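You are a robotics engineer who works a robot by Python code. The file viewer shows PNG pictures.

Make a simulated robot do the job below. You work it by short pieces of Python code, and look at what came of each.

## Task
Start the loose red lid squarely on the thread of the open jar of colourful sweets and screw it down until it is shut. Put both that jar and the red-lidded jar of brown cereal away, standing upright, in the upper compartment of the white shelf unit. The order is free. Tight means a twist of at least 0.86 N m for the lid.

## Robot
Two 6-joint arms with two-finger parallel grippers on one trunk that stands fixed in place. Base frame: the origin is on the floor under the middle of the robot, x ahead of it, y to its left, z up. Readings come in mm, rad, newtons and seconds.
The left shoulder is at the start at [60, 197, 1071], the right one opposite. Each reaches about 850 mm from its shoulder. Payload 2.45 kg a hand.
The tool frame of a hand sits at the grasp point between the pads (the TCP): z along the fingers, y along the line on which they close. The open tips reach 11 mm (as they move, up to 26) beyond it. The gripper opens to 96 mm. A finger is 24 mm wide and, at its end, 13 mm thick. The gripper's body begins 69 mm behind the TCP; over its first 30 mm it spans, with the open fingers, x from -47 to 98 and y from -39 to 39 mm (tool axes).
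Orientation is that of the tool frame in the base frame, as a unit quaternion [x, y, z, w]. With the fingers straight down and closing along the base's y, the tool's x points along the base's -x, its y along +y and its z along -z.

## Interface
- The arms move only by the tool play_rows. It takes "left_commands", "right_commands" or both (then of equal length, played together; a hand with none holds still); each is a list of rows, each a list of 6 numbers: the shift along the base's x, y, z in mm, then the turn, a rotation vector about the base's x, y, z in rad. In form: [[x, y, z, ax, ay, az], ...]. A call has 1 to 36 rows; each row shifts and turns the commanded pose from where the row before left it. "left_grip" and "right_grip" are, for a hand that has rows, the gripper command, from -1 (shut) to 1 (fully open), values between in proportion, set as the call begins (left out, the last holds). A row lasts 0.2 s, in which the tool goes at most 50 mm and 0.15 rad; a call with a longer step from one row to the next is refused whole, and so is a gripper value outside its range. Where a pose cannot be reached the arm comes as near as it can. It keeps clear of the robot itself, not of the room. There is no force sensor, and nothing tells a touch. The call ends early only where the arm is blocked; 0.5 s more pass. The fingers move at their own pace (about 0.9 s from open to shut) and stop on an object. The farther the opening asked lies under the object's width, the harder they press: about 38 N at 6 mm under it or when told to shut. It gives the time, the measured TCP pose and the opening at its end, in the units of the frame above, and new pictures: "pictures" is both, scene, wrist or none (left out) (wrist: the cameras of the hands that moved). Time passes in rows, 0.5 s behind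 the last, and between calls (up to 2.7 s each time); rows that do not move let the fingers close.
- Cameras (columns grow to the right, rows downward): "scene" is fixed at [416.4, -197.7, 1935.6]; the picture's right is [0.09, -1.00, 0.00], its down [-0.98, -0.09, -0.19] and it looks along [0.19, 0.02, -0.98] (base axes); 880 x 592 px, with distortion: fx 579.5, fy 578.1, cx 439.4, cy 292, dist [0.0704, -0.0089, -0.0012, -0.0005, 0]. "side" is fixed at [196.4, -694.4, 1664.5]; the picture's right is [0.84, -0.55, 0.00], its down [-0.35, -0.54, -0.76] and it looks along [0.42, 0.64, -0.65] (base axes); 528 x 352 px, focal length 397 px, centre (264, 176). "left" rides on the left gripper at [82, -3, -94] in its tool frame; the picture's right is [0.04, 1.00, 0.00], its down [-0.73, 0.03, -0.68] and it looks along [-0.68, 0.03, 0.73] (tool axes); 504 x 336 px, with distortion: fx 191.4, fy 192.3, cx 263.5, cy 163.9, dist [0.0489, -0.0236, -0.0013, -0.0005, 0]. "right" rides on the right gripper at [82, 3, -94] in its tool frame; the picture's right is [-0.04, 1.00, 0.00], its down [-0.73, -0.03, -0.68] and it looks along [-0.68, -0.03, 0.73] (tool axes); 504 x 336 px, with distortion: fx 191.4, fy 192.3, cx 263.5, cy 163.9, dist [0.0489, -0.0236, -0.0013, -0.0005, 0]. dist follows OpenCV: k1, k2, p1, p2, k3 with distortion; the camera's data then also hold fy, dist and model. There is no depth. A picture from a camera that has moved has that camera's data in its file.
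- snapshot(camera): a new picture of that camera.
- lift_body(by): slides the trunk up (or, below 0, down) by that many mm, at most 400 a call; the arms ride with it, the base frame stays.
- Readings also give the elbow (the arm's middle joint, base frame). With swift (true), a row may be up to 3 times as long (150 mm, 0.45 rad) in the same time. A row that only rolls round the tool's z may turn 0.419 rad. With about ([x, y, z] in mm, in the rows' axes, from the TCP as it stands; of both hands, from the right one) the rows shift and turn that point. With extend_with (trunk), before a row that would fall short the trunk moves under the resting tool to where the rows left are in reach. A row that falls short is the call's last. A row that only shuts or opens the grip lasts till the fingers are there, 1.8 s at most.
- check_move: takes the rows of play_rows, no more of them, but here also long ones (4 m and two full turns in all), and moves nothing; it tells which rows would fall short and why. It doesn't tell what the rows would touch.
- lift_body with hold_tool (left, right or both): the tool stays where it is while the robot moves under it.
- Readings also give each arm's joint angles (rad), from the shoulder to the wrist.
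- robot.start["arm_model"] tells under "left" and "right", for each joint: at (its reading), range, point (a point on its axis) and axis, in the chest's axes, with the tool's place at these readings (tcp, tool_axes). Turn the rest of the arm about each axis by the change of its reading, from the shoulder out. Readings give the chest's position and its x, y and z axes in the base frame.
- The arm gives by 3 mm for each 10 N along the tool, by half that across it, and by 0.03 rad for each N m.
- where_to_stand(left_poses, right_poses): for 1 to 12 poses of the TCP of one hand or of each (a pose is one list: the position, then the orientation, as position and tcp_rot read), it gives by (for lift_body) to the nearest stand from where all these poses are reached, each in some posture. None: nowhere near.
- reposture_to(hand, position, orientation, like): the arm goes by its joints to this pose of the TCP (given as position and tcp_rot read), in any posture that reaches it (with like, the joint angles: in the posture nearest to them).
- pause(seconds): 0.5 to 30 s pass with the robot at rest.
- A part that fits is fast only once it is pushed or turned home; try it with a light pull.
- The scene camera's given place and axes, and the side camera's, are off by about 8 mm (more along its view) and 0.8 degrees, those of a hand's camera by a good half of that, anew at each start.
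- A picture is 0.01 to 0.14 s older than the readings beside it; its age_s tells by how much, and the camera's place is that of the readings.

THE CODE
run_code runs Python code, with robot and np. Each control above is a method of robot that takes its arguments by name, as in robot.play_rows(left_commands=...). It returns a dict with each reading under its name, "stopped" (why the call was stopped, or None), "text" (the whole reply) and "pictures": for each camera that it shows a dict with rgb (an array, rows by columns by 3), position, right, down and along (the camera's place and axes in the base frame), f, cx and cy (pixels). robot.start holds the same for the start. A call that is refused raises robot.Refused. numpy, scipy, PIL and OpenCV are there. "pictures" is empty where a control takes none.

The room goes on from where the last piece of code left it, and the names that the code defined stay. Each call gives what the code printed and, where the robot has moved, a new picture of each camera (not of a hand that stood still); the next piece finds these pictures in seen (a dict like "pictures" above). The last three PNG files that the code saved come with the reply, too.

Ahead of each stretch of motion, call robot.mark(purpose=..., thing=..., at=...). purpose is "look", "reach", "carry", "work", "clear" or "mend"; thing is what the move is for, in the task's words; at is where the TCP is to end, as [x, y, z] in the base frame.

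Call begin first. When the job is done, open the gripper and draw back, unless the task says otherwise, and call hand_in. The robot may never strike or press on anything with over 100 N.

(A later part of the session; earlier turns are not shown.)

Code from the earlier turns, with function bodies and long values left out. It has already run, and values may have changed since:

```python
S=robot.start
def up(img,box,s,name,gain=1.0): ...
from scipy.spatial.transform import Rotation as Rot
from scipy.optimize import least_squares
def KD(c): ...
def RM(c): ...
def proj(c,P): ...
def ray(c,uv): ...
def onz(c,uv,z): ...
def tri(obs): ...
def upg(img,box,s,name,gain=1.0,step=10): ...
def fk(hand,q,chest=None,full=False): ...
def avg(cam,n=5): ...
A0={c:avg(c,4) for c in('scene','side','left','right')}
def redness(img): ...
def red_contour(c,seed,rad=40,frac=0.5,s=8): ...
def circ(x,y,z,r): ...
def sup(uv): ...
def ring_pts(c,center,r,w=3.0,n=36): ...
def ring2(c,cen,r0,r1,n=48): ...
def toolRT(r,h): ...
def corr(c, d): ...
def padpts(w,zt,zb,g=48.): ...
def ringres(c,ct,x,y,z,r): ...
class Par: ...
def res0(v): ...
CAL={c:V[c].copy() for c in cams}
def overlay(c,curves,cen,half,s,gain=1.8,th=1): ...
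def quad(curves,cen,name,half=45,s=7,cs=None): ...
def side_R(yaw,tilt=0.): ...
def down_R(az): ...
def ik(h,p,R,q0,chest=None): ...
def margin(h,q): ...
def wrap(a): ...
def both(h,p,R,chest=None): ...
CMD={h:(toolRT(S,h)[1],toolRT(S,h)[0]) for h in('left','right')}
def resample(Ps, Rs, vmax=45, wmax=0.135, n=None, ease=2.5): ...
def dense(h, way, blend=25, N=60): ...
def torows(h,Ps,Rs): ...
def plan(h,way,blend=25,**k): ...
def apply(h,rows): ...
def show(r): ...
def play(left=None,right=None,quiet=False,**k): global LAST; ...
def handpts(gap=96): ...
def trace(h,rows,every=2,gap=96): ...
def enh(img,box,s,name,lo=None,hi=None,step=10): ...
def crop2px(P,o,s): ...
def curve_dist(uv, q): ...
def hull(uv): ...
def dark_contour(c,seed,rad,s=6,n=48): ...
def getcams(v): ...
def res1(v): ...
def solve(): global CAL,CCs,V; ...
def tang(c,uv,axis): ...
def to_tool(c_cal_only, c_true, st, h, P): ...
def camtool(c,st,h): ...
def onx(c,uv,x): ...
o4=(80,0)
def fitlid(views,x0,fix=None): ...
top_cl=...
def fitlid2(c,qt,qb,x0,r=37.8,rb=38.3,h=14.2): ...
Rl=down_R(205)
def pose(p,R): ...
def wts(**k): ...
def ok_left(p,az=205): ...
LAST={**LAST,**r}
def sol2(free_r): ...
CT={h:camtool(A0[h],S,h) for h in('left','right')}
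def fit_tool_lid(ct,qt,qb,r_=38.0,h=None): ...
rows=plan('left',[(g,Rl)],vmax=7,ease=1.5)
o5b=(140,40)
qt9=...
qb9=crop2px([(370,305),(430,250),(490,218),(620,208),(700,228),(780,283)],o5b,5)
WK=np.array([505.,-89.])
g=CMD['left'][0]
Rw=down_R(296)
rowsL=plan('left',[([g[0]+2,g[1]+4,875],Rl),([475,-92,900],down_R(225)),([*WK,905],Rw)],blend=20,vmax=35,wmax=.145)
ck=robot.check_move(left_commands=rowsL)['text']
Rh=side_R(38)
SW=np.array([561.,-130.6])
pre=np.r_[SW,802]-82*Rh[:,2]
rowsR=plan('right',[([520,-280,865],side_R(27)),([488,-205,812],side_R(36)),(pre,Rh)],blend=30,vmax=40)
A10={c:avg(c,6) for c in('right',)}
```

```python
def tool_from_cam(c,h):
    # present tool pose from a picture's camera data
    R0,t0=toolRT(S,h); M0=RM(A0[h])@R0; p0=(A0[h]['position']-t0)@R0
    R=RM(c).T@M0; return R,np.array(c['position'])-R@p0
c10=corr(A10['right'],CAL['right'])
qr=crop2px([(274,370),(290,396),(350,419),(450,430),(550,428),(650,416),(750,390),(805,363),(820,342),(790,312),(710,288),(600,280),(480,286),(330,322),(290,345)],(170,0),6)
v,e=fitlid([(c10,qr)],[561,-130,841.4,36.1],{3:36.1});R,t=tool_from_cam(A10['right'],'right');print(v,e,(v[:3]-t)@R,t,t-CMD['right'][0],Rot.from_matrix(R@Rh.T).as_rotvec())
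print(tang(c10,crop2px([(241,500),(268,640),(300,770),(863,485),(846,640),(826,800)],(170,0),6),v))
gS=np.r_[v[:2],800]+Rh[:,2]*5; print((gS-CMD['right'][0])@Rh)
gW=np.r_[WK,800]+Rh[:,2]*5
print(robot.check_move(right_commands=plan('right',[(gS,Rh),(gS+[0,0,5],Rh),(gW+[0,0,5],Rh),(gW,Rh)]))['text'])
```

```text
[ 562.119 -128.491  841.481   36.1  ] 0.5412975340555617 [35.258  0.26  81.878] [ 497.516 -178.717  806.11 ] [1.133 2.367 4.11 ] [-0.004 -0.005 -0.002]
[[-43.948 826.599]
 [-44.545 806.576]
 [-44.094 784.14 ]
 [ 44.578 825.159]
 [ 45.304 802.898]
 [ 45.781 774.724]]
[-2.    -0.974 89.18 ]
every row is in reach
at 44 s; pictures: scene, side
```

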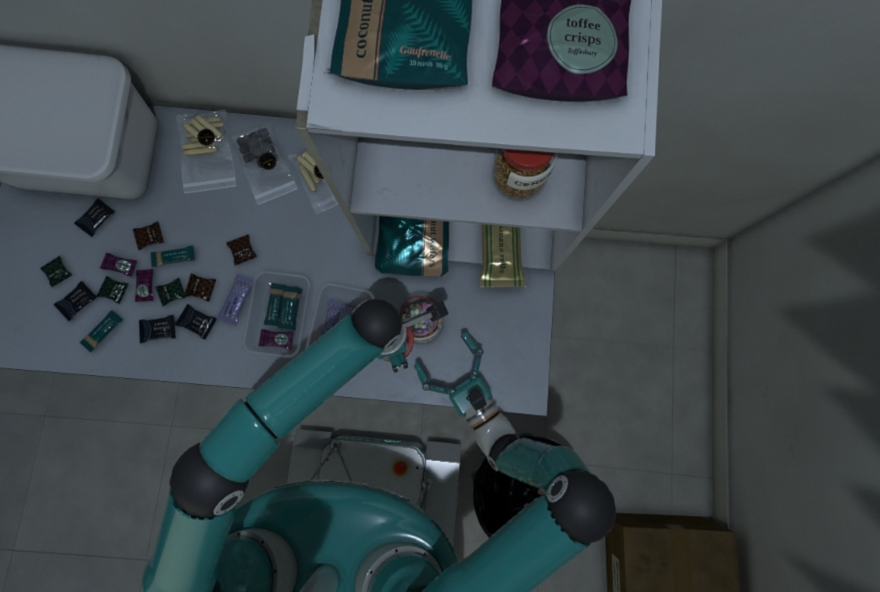

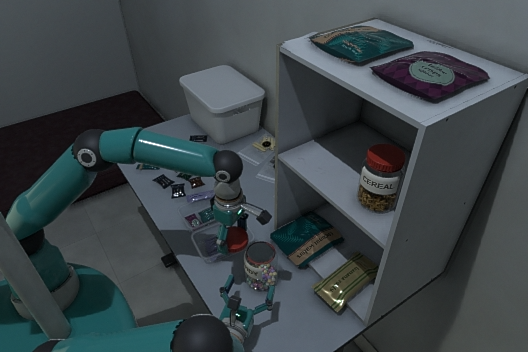

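```python
gS=CMD['right'][0]+Rh@np.array([-3,0.2,87.5])
r=play(right=plan('right',[(gS,Rh)],vmax=18),pictures='wrist'); Go=r['pictures']['right']
r=play(right=[[0.]*6],right_grip=-1)
A11={c:avg(c,4) for c in('right',)}; S11=dict(LAST)
enh(np.vstack([Go['rgb'][:260,100:420],A11['right']['rgb'][:260,100:420]]),(0,0,320,520),3,'a.png',10,140,20)
```

```text
left [503.5 -88.2 905.9] err [-1.5  0.8  0.9] [-0.003  0.002 -0.   ] gap 76.8 q [-0.654, 0.895, 0.0, 1.098, -0.279, 1.375, 2.765]
right [ 565.1 -126.2  802.1] err [-0.4  1.2  3.1] [-0.001 -0.002 -0.002] gap 96.2 q [0.298, 0.859, 0.0, 2.166, 2.187, 1.292, -0.185]
t 45.8 stopped None chest [0.5, 0.2, 919.7]
left [503.5 -88.2 905.9] err [-1.5  0.8  0.9] [-0.003  0.002 -0.   ] gap 76.8 q [-0.654, 0.895, 0.0, 1.098, -0.279, 1.375, 2.765]
right [ 563.2 -127.8  801.1] err [-2.3 -0.4  2.1] [-0.003 -0.001 -0.004] gap 88.2 q [0.3, 0.86, 0.0, 2.168, 2.187, 1.292, -0.188]
t 46.9 stopped None chest [0.6, 0.2, 919.7]
at 47 s; pictures: scene, right, side, a.png
```

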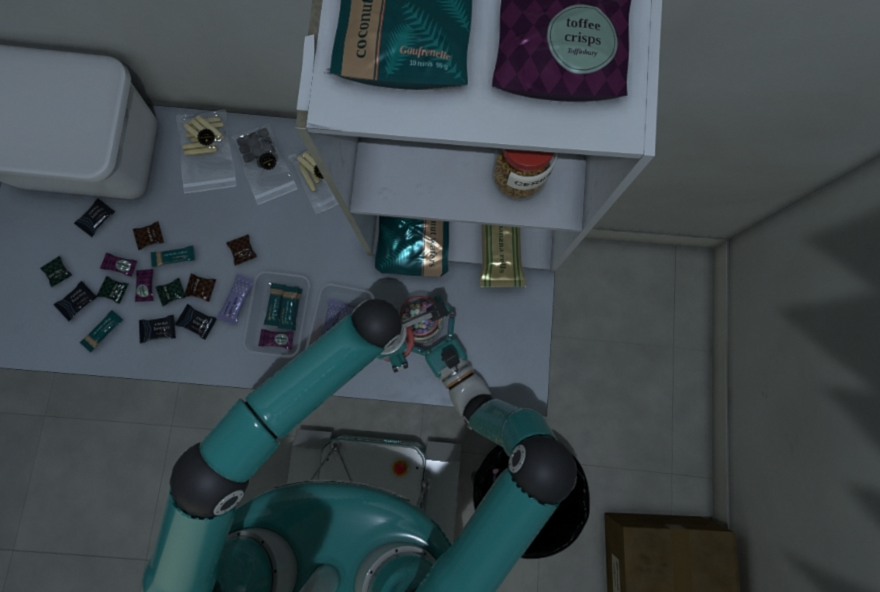

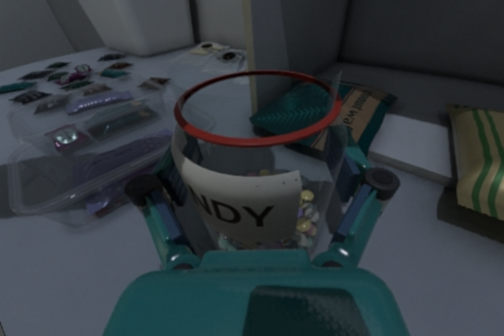

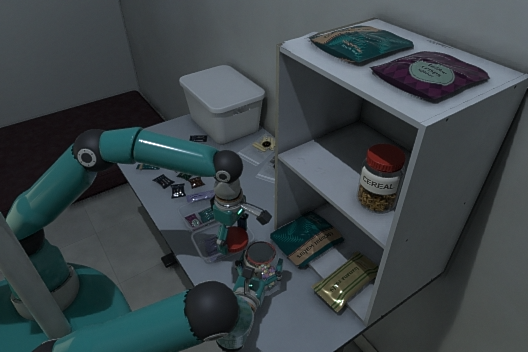

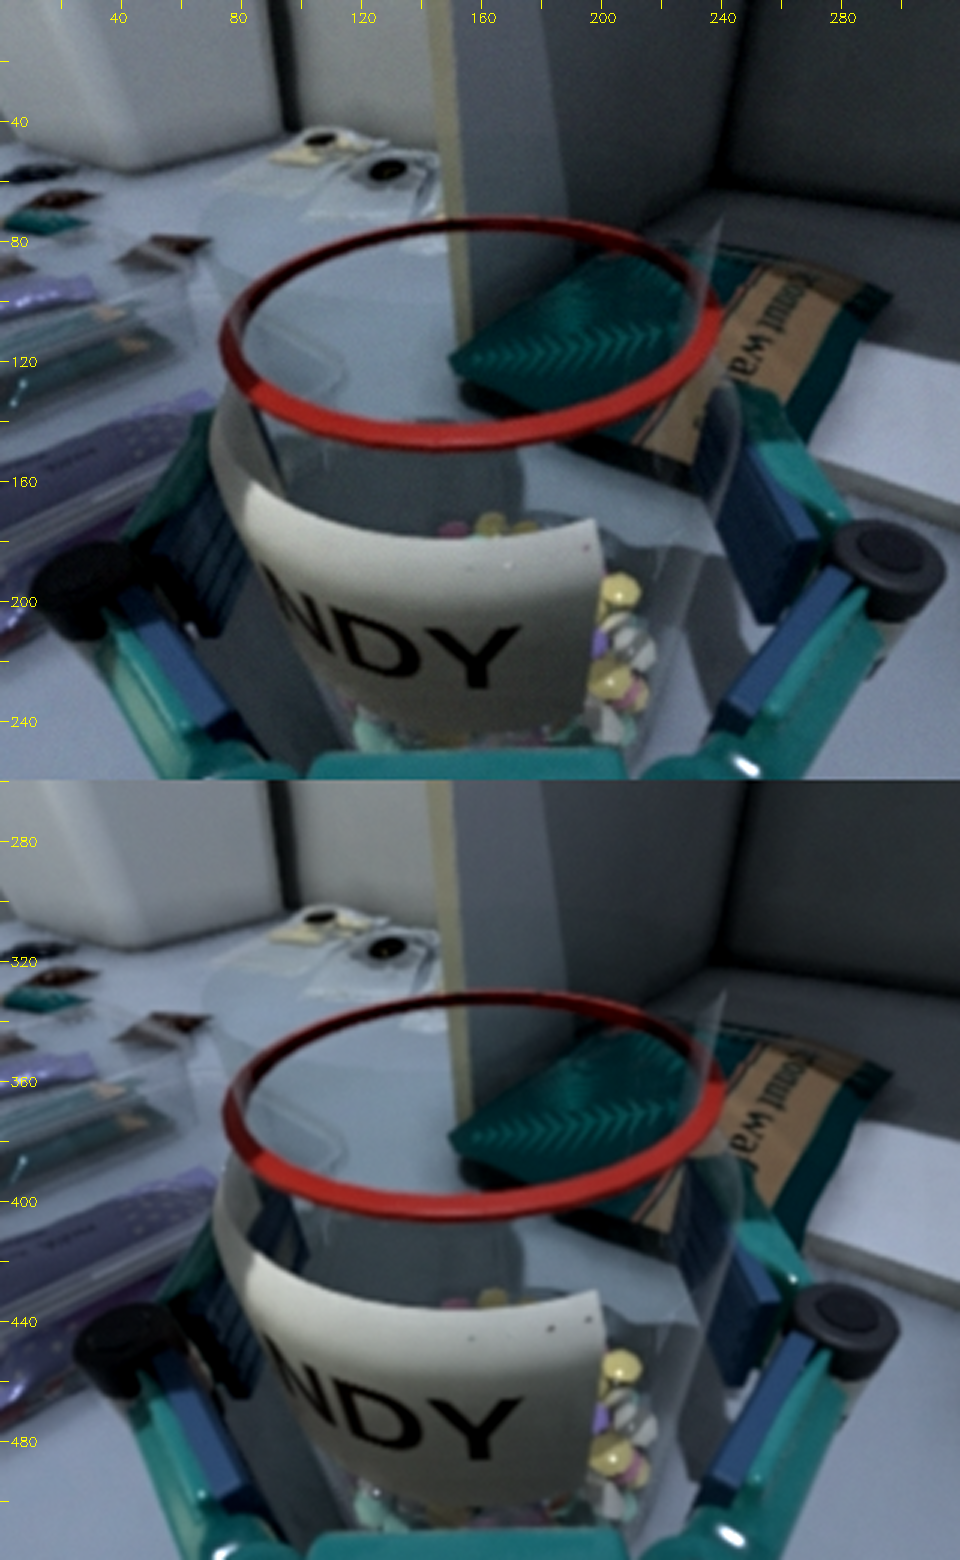

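```python
c11=corr(A11['right'],CAL['right'])
qr11=crop2px([(233,1112),(250,1152),(320,1190),(400,1205),(490,1208),(580,1192),(660,1160),(705,1120),(712,1085),(690,1050),(640,1018),(560,998),(470,997),(380,1010),(300,1043),(250,1080)],(100,-260),3)
v,e=fitlid([(c11,qr11)],[561,-130,841.4,36.1],{3:36.1});R,t=tool_from_cam(A11['right'],'right');RING_T=(v[:3]-t)@R;print(v,e,RING_T)
d=np.r_[np.array([503.5,-89.5])-v[:2],0]; g=CMD['right'][0].copy(); gW=g+d
rows=[[0,0,2,0,0,0],[0,0,2.5,0,0,0]]; w=np.array([.5,1,1.5,1.5,1.5,1,.5]);w/=w.sum()
rows+=[[float(d[0]*k),float(d[1]*k),0,0,0,0] for k in w]+[[0,0,-2.5,0,0,0],[0,0,-2.3,0,0,0]]
ck=robot.check_move(right_commands=rows)['text'];print(ck)
if ck.startswith('every'):
    robot.mark(purpose='carry',thing='open jar of colourful sweets',at=gW.round().tolist())
    r=play(right=rows)
    A12={c:avg(c,4) for c in('right','left','side')}; S12=dict(LAST)
    enh(A12['right']['rgb'],(100,0,420,260),4,'a.png',10,130,20)
    enh(A12['left']['rgb'],(140,20,380,230),5,'b.png',10,130,20)
    upg(A12['side']['rgb'],(170,170,300,320),7,'c.png',2,20)
```

```text
[ 563.31  -127.723  841.023   36.1  ] 0.6373542932266152 [39.251  0.164 -3.935]
every row is in reach
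left [503.6 -88.3 905.8] err [-1.4  0.7  0.8] [-0.003  0.002 -0.   ] gap 76.8 q [-0.654, 0.895, 0.0, 1.098, -0.279, 1.375, 2.765]
right [504.4 -88.8 799.7] err [-1.2  0.3  1. ] [-0.001 -0.001 -0.002] gap 88.2 q [0.239, 0.88, 0.0, 2.4, 2.288, 1.449, -0.389]
t 49.4 stopped None chest [0.6, 0.1, 919.7]
at 49 s; pictures: scene, right, side, a.png, b.png, c.png
```

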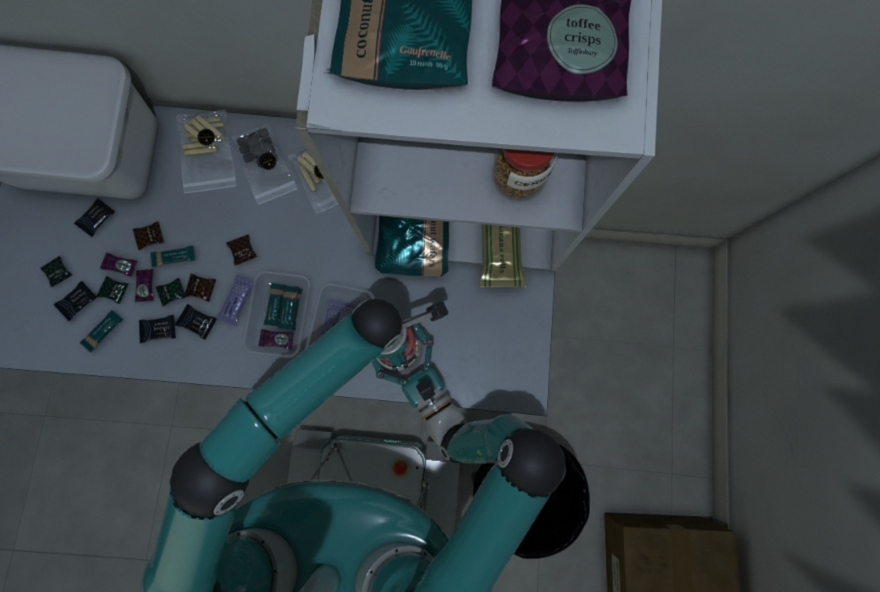

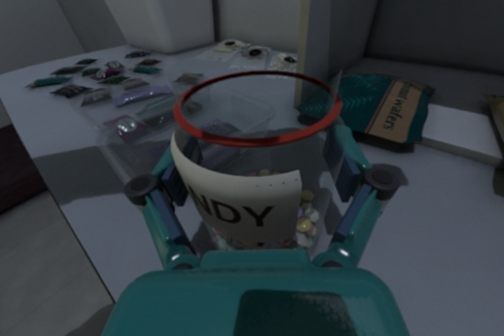

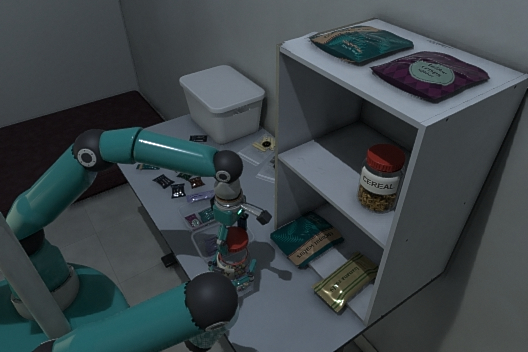

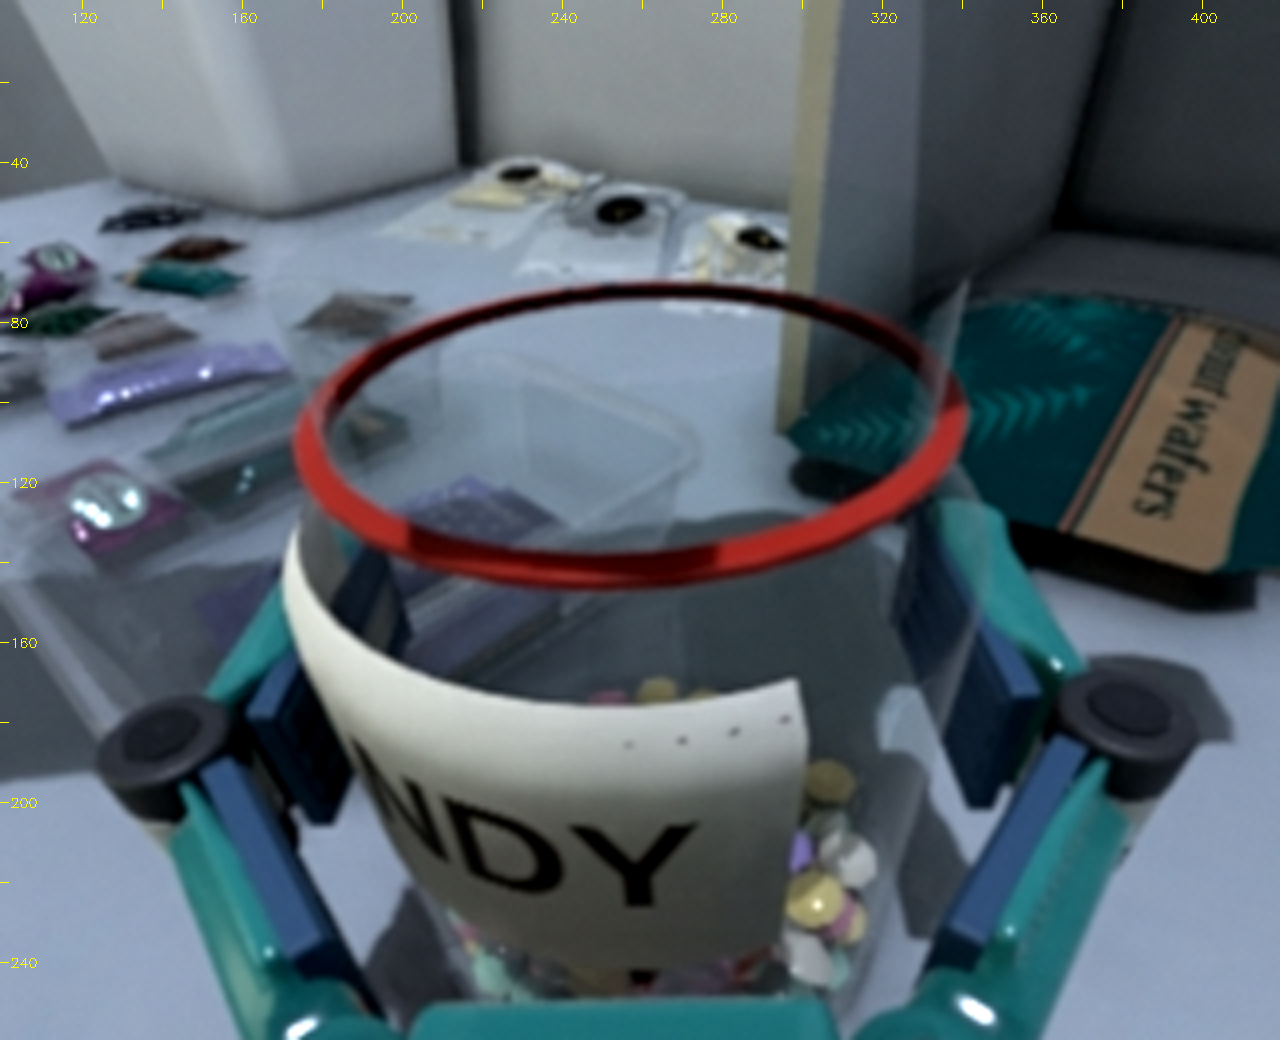

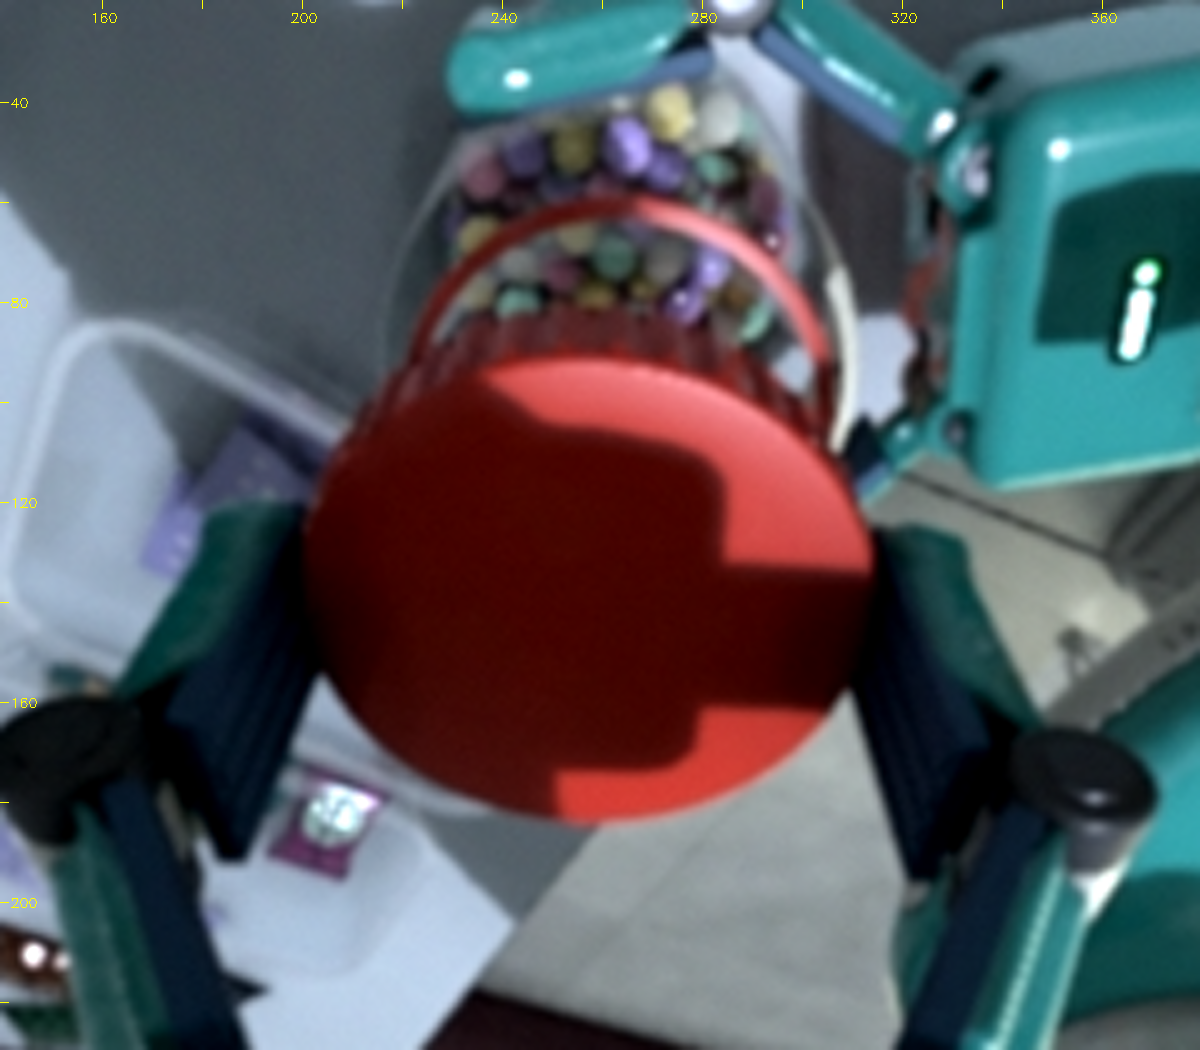

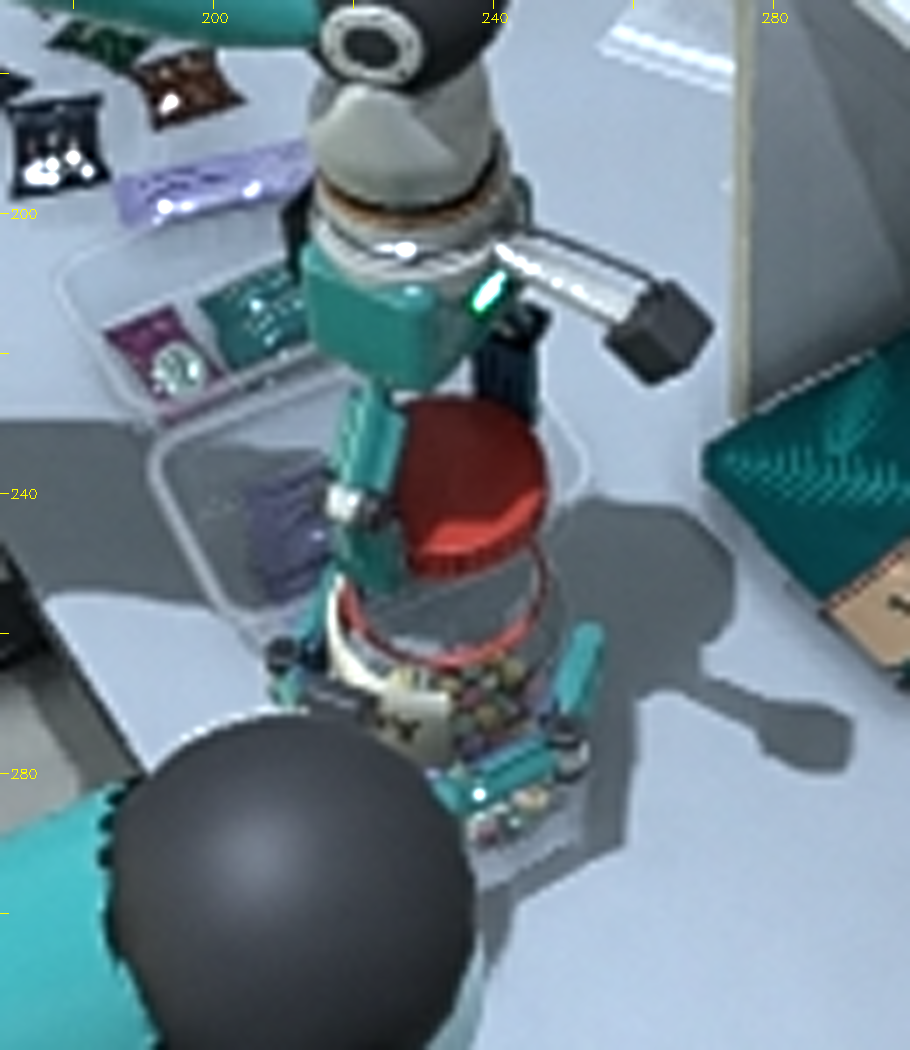

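```python
qL=crop2px([(422,345),(445,298),(480,258),(530,225),(580,208),(630,205),(690,216),(745,245),(790,290),(818,340),(828,385)],(140,20),5)
for fx in({3:36.1},{3:36.1,2:905.8-841.2}):
    v,e=fitlid([(CT['left'],qL)],[0,0,64,36.1],fx);print(v,e)
RL,tL=tool_from_cam(A12['left'],'left');RR,tR=tool_from_cam(A12['right'],'right')
print('ring by left',tL+RL@v[:3],'by right',tR+RR@RING_T,'left tcp',tL,Rot.from_matrix(RL@Rw.T).as_rotvec(),Rot.from_matrix(RR@Rh.T).as_rotvec())
d=RL@np.array([v[0]+1.0,v[1]-.15,v[2]]);print(d)
g=CMD['left'][0]+[d[0],d[1],-23]
robot.mark(purpose='carry',thing='loose red lid',at=[round(g[0]),round(g[1]),872])
rows=plan('left',[(g,Rw)],vmax=8,ease=1.5)
ck=robot.check_move(left_commands=rows)['text'];print(ck)
if ck.startswith('every') and np.linalg.norm(d[:2])<7:
    r=play(left=rows)
    A13={c:avg(c,6) for c in('right','left')}; S13=dict(LAST)
    enh(A13['right']['rgb'],(130,0,390,170),5,'a.png',10,130,20)
    enh(A13['left']['rgb'],(170,40,340,200),7,'b.png',10,130,20)
```

```text
[ 0.489  4.421 62.742 36.1  ] 0.08998052698814259
[ 0.087  4.483 64.6   36.1  ] 0.19368138280773609
ring by left [499.184 -91.608 841.37 ] by right [501.935 -89.96  841.212] left tcp [503.232 -89.58  905.967] [0.    0.001 0.001] [-0.003 -0.    -0.002]
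[ -3.474  -2.86  -64.598]
every row is in reach
left [499.7 -92.5 881.8] err [-1.8 -0.6 -0.2] [-0.003  0.002 -0.   ] gap 76.8 q [-0.649, 0.902, 0.0, 1.164, -0.284, 1.3, 2.782]
right [504.4 -88.8 799.8] err [-1.2  0.3  1.1] [-0.001 -0.001 -0.002] gap 88.2 q [0.239, 0.878, 0.0, 2.4, 2.29, 1.447, -0.387]
t 50.7 stopped None chest [0.6, 0.2, 919.7]
at 51 s; pictures: scene, right, left, side, a.png, b.png
```

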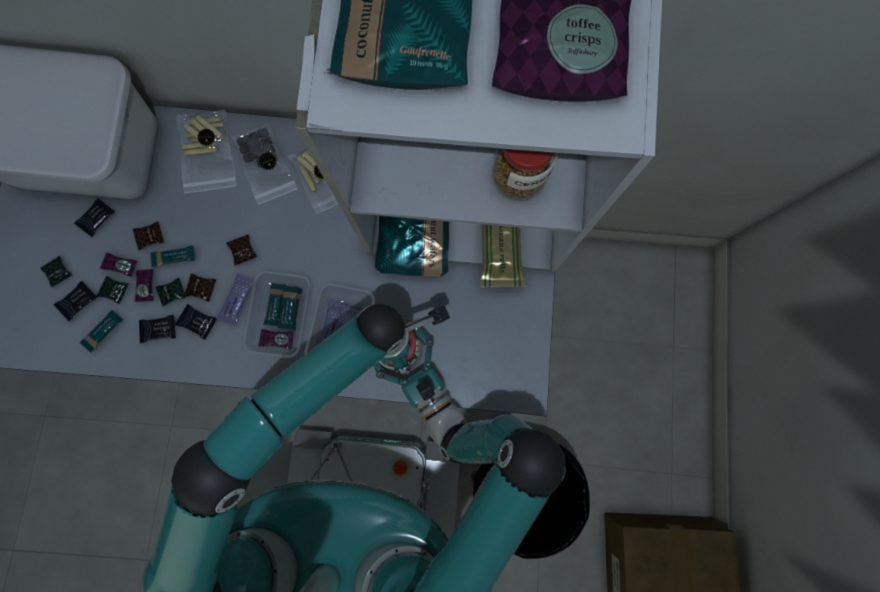

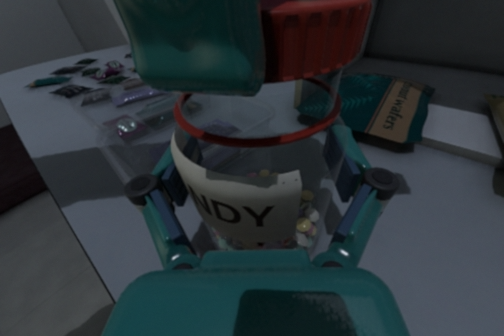

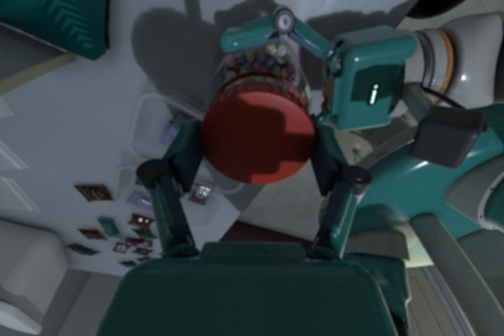

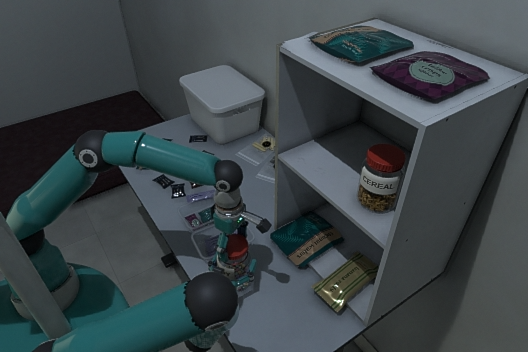

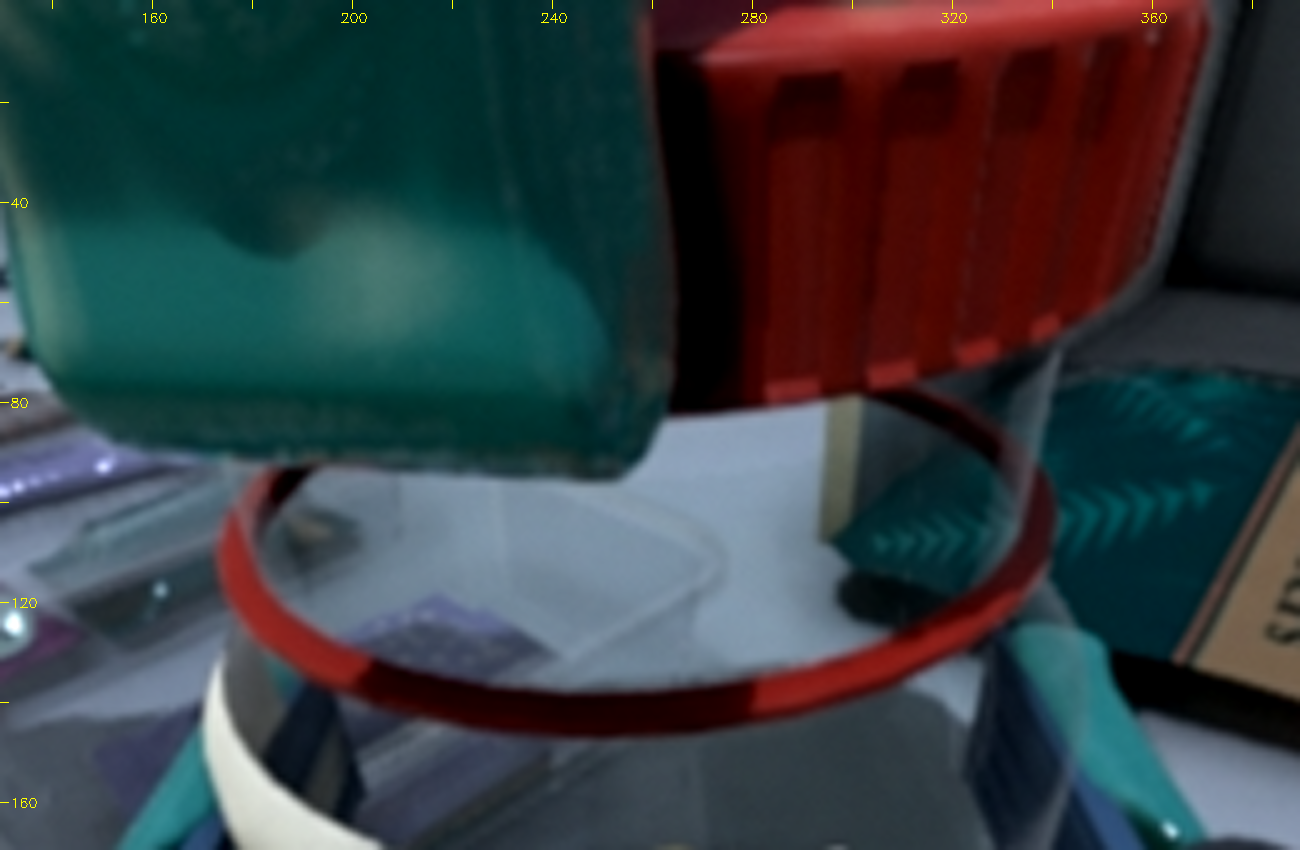

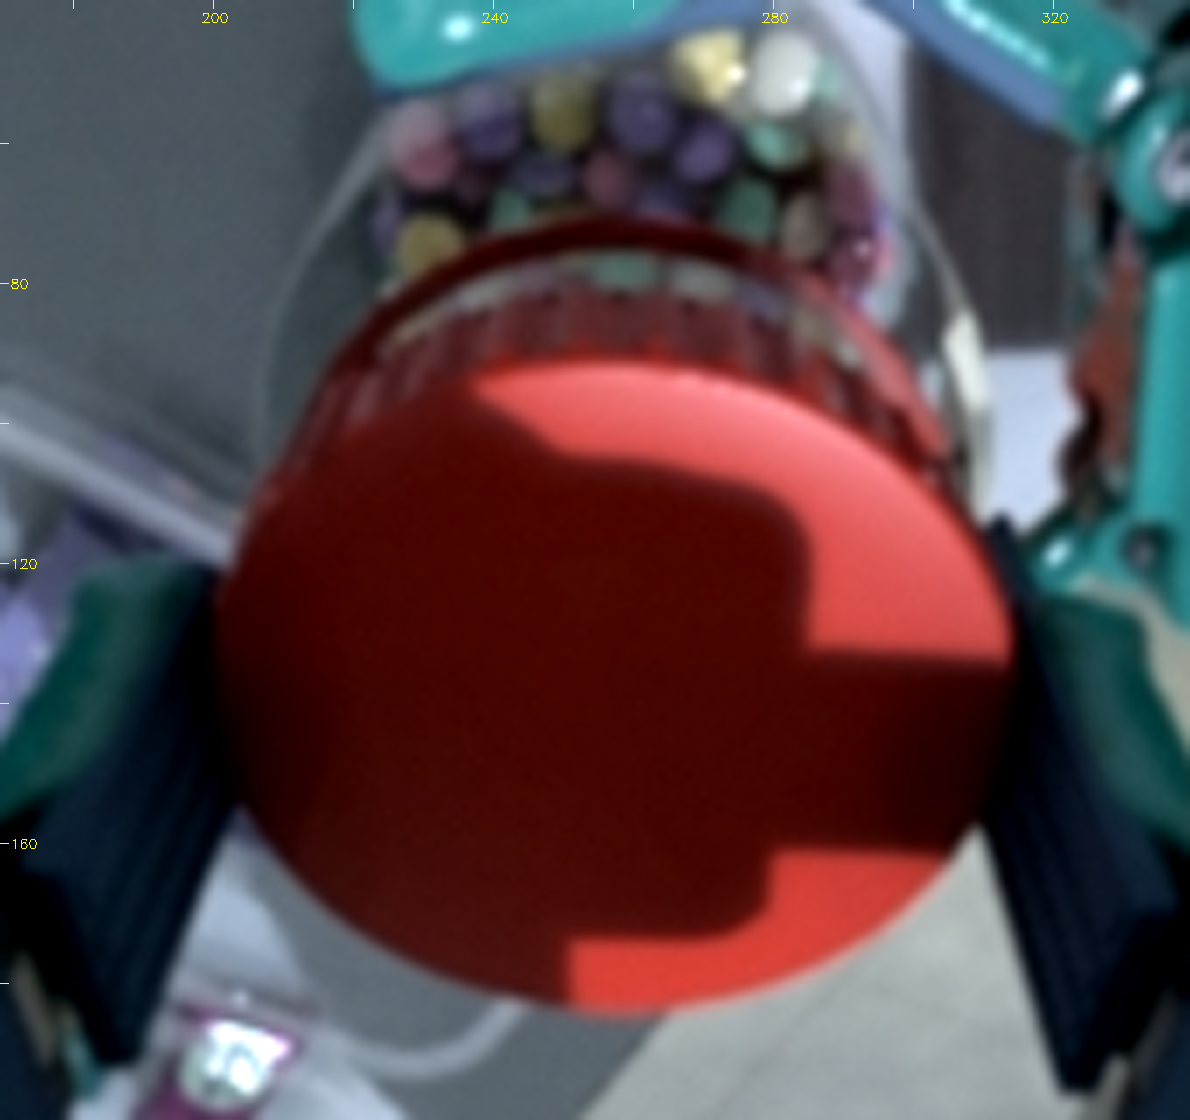

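```python
def camjar(h='right'):
    # right camera in a frame with z up (tool x), x along the fingers
    ct=CT[h];P=np.array([[0,0,1],[0,-1,0],[1,0,0.]]);o=dict(ct)
    for k in('position','right','down','along'): o[k]=P@np.array(ct[k])
    return o
cj=camjar()
# cereal reference (closed grip picture)
ringC=crop2px([(368,400),(385,428),(440,463),(530,488),(660,498),(790,487),(900,457),(980,420),(1030,378)],o4,4)
botC=crop2px([(385,388),(460,422),(545,441),(630,450),(700,451),(800,440),(880,424),(960,398),(1020,366)],o4,4)
print('cer top',fitlid([(cj,top_cl)],[0,0,64,37.8],{3:37.8}))
vt=fitlid([(cj,top_cl)],[0,0,64,37.8],{3:37.8})[0]
print('cer ring',fitlid([(cj,ringC)],[0,0,45,36.1],{3:36.1}),fitlid([(cj,ringC)],[0,0,45,36.1],{0:vt[0],1:vt[1]}))
print('cer bot',fitlid([(cj,botC)],[0,0,50,38.3],{0:vt[0],1:vt[1]}))
print('cer sil',tang(cj,crop2px([(296,235),(330,320),(1088,200),(1062,300)],o4,4),vt))
o=(130,0)
ringN=crop2px([(232,560),(250,615),(320,668),(420,700),(530,713),(650,712),(780,695),(880,665),(970,615),(1025,560),(1038,510),(1015,462),(970,425),(900,395),(280,480)],o,5)
vr=fitlid([(cj,ringN)],[0,0,40,36.1],{3:36.1});print('ring',vr)
botN=crop2px([(672,416),(740,410),(820,400),(900,385),(990,362),(1060,335),(1110,303)],o,5)
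sil=crop2px([(1208,40),(1185,140),(1160,230)],o,5)
for rb in(38.,38.5):
    def f(v): return np.r_[curve_dist(proj(cj,circ(v[0],v[1],v[2],rb)),botN),(tang(cj,sil,v)[:,0]-rb)*2]
    s=least_squares(f,[-4,0,60]);print('lid',rb,s.x,s.fun.round(1))
qL2=crop2px([(330,378),(390,308),(460,262),(540,238),(620,231),(700,242),(780,272),(850,322),(905,385),(935,440)],(170,40),7)
for fx in({3:36.1},{3:36.1,2:881.8-841.2}):
    v,e=fitlid([(CT['left'],qL2)],[0,0,41,36.1],fx);print('ring in left',v,e)
```

```text
cer top (array([-0.643,  0.198, 63.401, 37.8  ]), np.float64(0.7654885629261018))
cer ring (array([-3.518,  0.663, 46.226, 36.1  ]), np.float64(0.412850242879104)) (array([-0.643,  0.198, 45.461, 37.589]), np.float64(0.9365157568627933))
cer bot (array([-0.643,  0.198, 49.252, 37.146]), np.float64(0.6417887421552382))
cer sil [[-38.327  60.304]
 [-38.27   53.265]
 [ 38.038  59.442]
 [ 37.885  51.093]]
ring (array([-4.721,  0.376, 39.663, 36.1  ]), np.float64(0.5907630302399188))
lid 38.0 [-6.847 -0.202 60.343] [-0.2 -0.1  0.1  0.2  0.3  0.1 -0.7 -0.1  0.3  0.2]
lid 38.5 [-5.724 -0.14  60.117] [-0.2 -0.1  0.1  0.2  0.3  0.1 -0.7 -0.1  0.3  0.2]
ring in left [ 0.834  0.061 34.986 36.1  ] 0.15056136662507505
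ring in left [-0.71   0.097 40.6   36.1  ] 0.5138648348843455
at 51 s; pictures: none, as the robot has not moved
```

```python
def look(tag=''):
    a={c:avg(c,3) for c in('right','left')}
    RL,tL=tool_from_cam(a['left'],'left');RR,tR=tool_from_cam(a['right'],'right')
    print(tag,'L',tL.round(2),'err',(tL-CMD['left'][0]).round(2),Rot.from_matrix(RL@CMD['left'][1].T).as_rotvec().round(4),'| R err',(tR-CMD['right'][0]).round(2),Rot.from_matrix(RR@CMD['right'][1].T).as_rotvec().round(4))
    return a
_=look('before')
robot.mark(purpose='work',thing='loose red lid',at=[500,-92,869])
r=play(left=[[-.3,.4,-3,0,0,0],[0,0,-3.5,0,0,0],[0,0,-3,0,0,0],[0,0,-2,0,0,0],[0,0,-1,0,0,0]])
A14=look('down')
enh(A14['right']['rgb'],(130,0,390,170),5,'a.png',10,130,20)
```

```text
before L [498.5  -92.9  882.39] err [-3.03 -1.04  0.39] [-0.001  0.002 -0.   ] | R err [-0.7   1.59  3.33] [-0.003  0.001 -0.002]
left [500.9 -90.3 870.6] err [-0.3  1.2  1.1] [-0.002  0.004 -0.   ] gap 76.8 q [-0.642, 0.909, 0.0, 1.192, -0.29, 1.267, 2.786]
right [504.4 -89.  799.8] err [-1.2  0.1  1.1] [-0.001  0.003 -0.004] gap 88.2 q [0.239, 0.878, 0.0, 2.4, 2.29, 1.447, -0.384]
t 51.7 stopped None chest [0.4, 0.2, 919.7]
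down L [496.74 -92.22 869.49] err [-4.49 -0.76 -0.01] [-0.003  0.002  0.002] | R err [-0.49  1.29  2.56] [-0.003  0.002 -0.002]
at 52 s; pictures: scene, right, left, side, a.png
```

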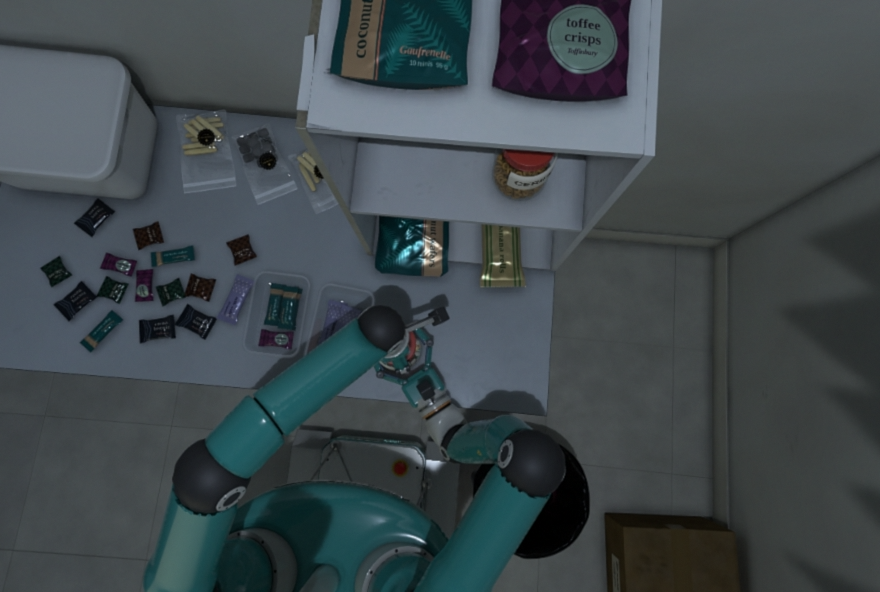

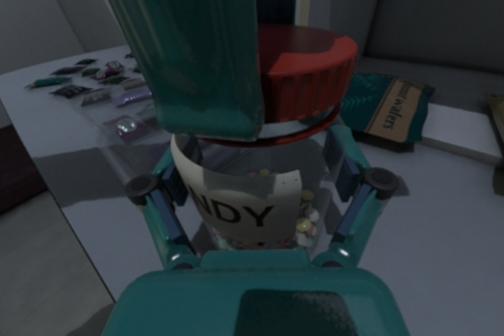

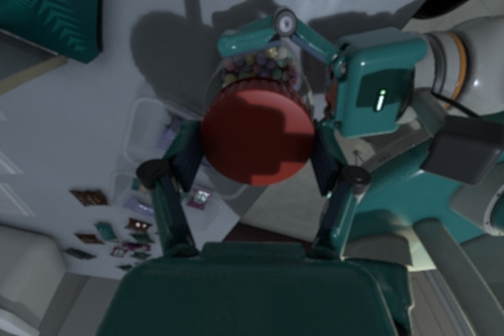

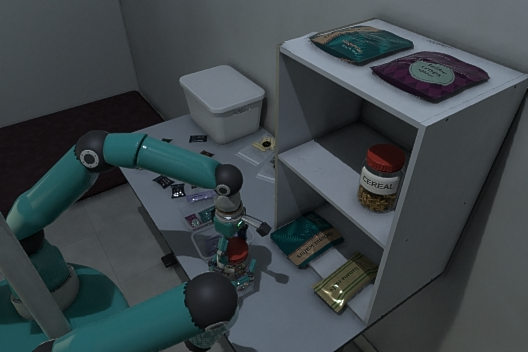

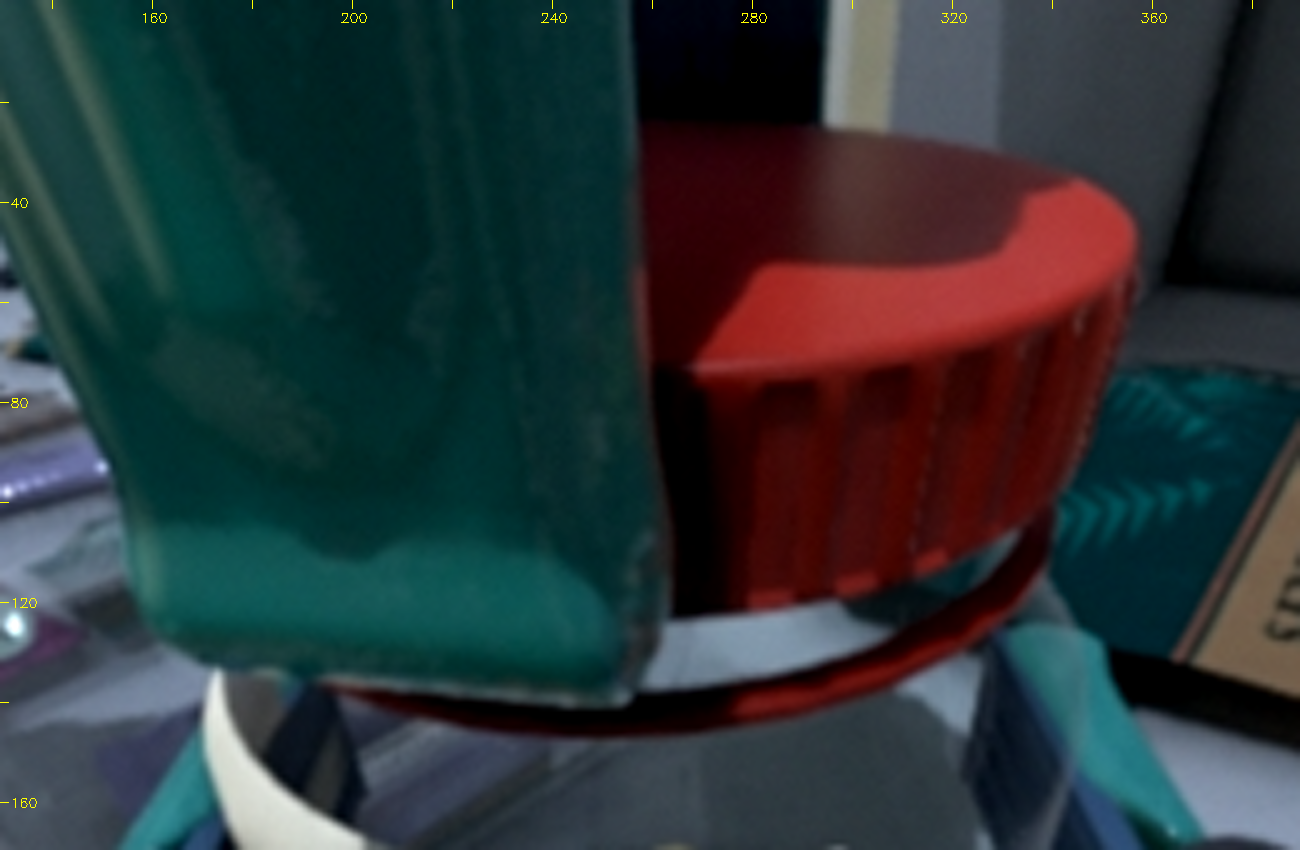

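```python
def oncyl(c,uv,cen,r):
    d=ray(c,uv);o=c['position'];e=o[:2]-np.array(cen[:2]);a=(d[:,:2]**2).sum(1);b=d[:,:2]@e;cc=e@e-r*r
    s=(-b-np.sqrt(np.maximum(b*b-a*cc,0)))/a;P=o+d*s[:,None]
    return np.c_[np.degrees(np.arctan2(-(P[:,1]-cen[1]),-(P[:,0]-cen[0]))),P[:,2]]
CEN=np.array([-4.2,0.3])
print('before',oncyl(cj,botN,CEN,38.).T)
bot14=crop2px([(672,619),(745,611),(835,599),(910,579),(980,550),(1030,520)],o,5)
print('now',oncyl(cj,bot14,CEN,38.).T)
top14=crop2px([(640,122),(740,123),(850,129),(980,150),(1080,180),(1138,240),(1100,283),(1000,325),(860,355),(720,368)],o,5)
print(fitlid([(cj,top14)],[-4,0,60,37.8],{3:37.8}))
print('ring near',oncyl(cj,ringN[3:9],CEN,36.9).T)
print('cereal: bot',oncyl(cj,botC[1:-1],vt,38.).T,'ring',oncyl(cj,ringC[2:-2],vt,36.9).T)
print(robot.check_move(left_commands=[[0,0,-.1,0,0,-.35]]*16)['text'])
```

```text
before [[ 6.558 11.982 18.697 26.086 36.043 46.652 60.674]
 [59.428 59.376 59.279 59.202 59.032 58.838 58.352]]
now [[ 5.867 12.66  21.659 30.208 39.997 49.64 ]
 [47.646 47.586 47.157 46.947 46.796 46.547]]
(array([-7.588,  0.906, 62.091, 37.8  ]), np.float64(1.1680628761598644))
ring near [[-21.98   -9.263   3.312  17.176  29.34   43.475]
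 [ 39.862  40.084  40.163  40.061  40.103  40.518]]
cereal: bot [[-29.462 -17.21   -6.722   1.454  13.252  23.524  35.899]
 [ 50.243  49.987  49.745  49.593  49.681  49.668  49.641]] ring [[-39.476 -22.389  -4.226  12.564  28.42 ]
 [ 44.28   44.697  44.935  45.076  45.461]]
every row is in reach
at 52 s; pictures: scene, side
```

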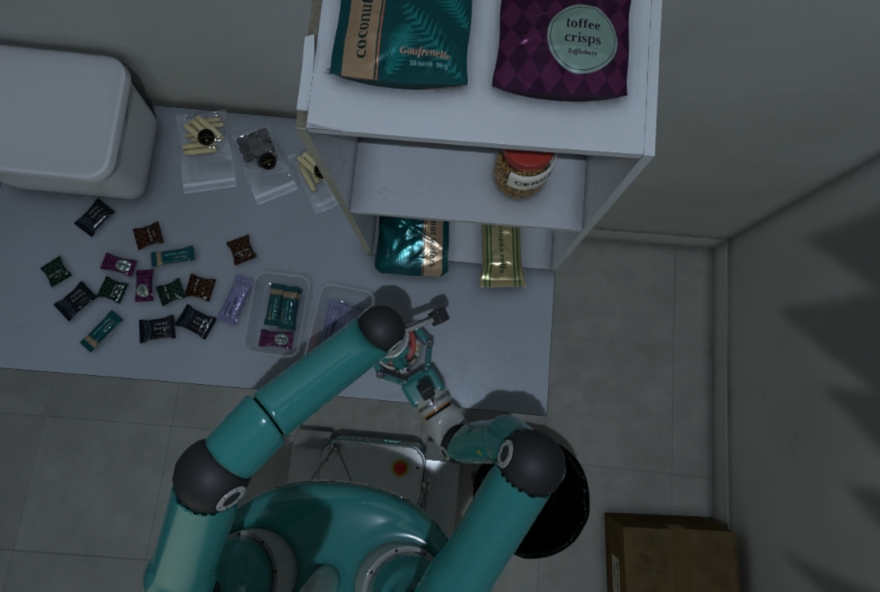

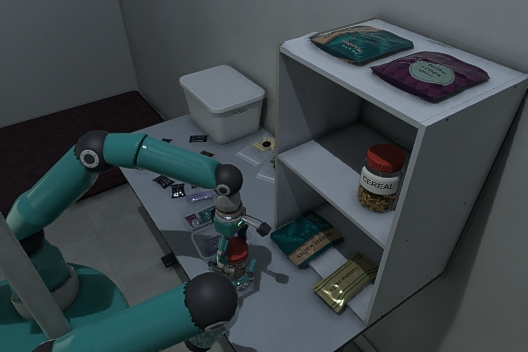

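```python
def turn(ang,dz=0,step=.3,pre=0):
    n=max(1,int(np.ceil(abs(ang)/step)))
    w=np.ones(n)
    if n>=3: w=np.r_[.5,np.ones(n-1),.5]
    w/=w.sum()
    return ([[0,0,-pre,0,0,0]] if pre else [])+[[0,0,float(-dz*k),0,0,float(-ang*k)] for k in w]
TURNED=0
rows=turn(np.radians(140),1.0,pre=1.8); TURNED+=140
r=play(left=rows)
A15=look('140')
enh(A15['right']['rgb'],(130,0,390,200),5,'a.png',10,130,20)
```

```text
left [501.4 -90.7 867.8] err [0.2 0.8 1.1] [ 0.004 -0.001 -0.   ] gap 76.8 q [-0.644, 0.916, 0.0, 1.19, -0.297, 1.267, 0.346]
right [504.2 -88.5 799.8] err [-1.4  0.6  1.1] [-0.002  0.001  0.004] gap 88.2 q [0.241, 0.878, 0.0, 2.398, 2.283, 1.443, -0.386]
t 54.5 stopped None chest [0.5, 0.1, 919.7]
140 L [503.63 -91.6  868.68] err [ 2.41 -0.14  1.98] [ 0.005 -0.    -0.001] | R err [-0.72  1.52  4.63] [-0.003 -0.001  0.004]
at 54 s; pictures: scene, right, left, side, a.png
```

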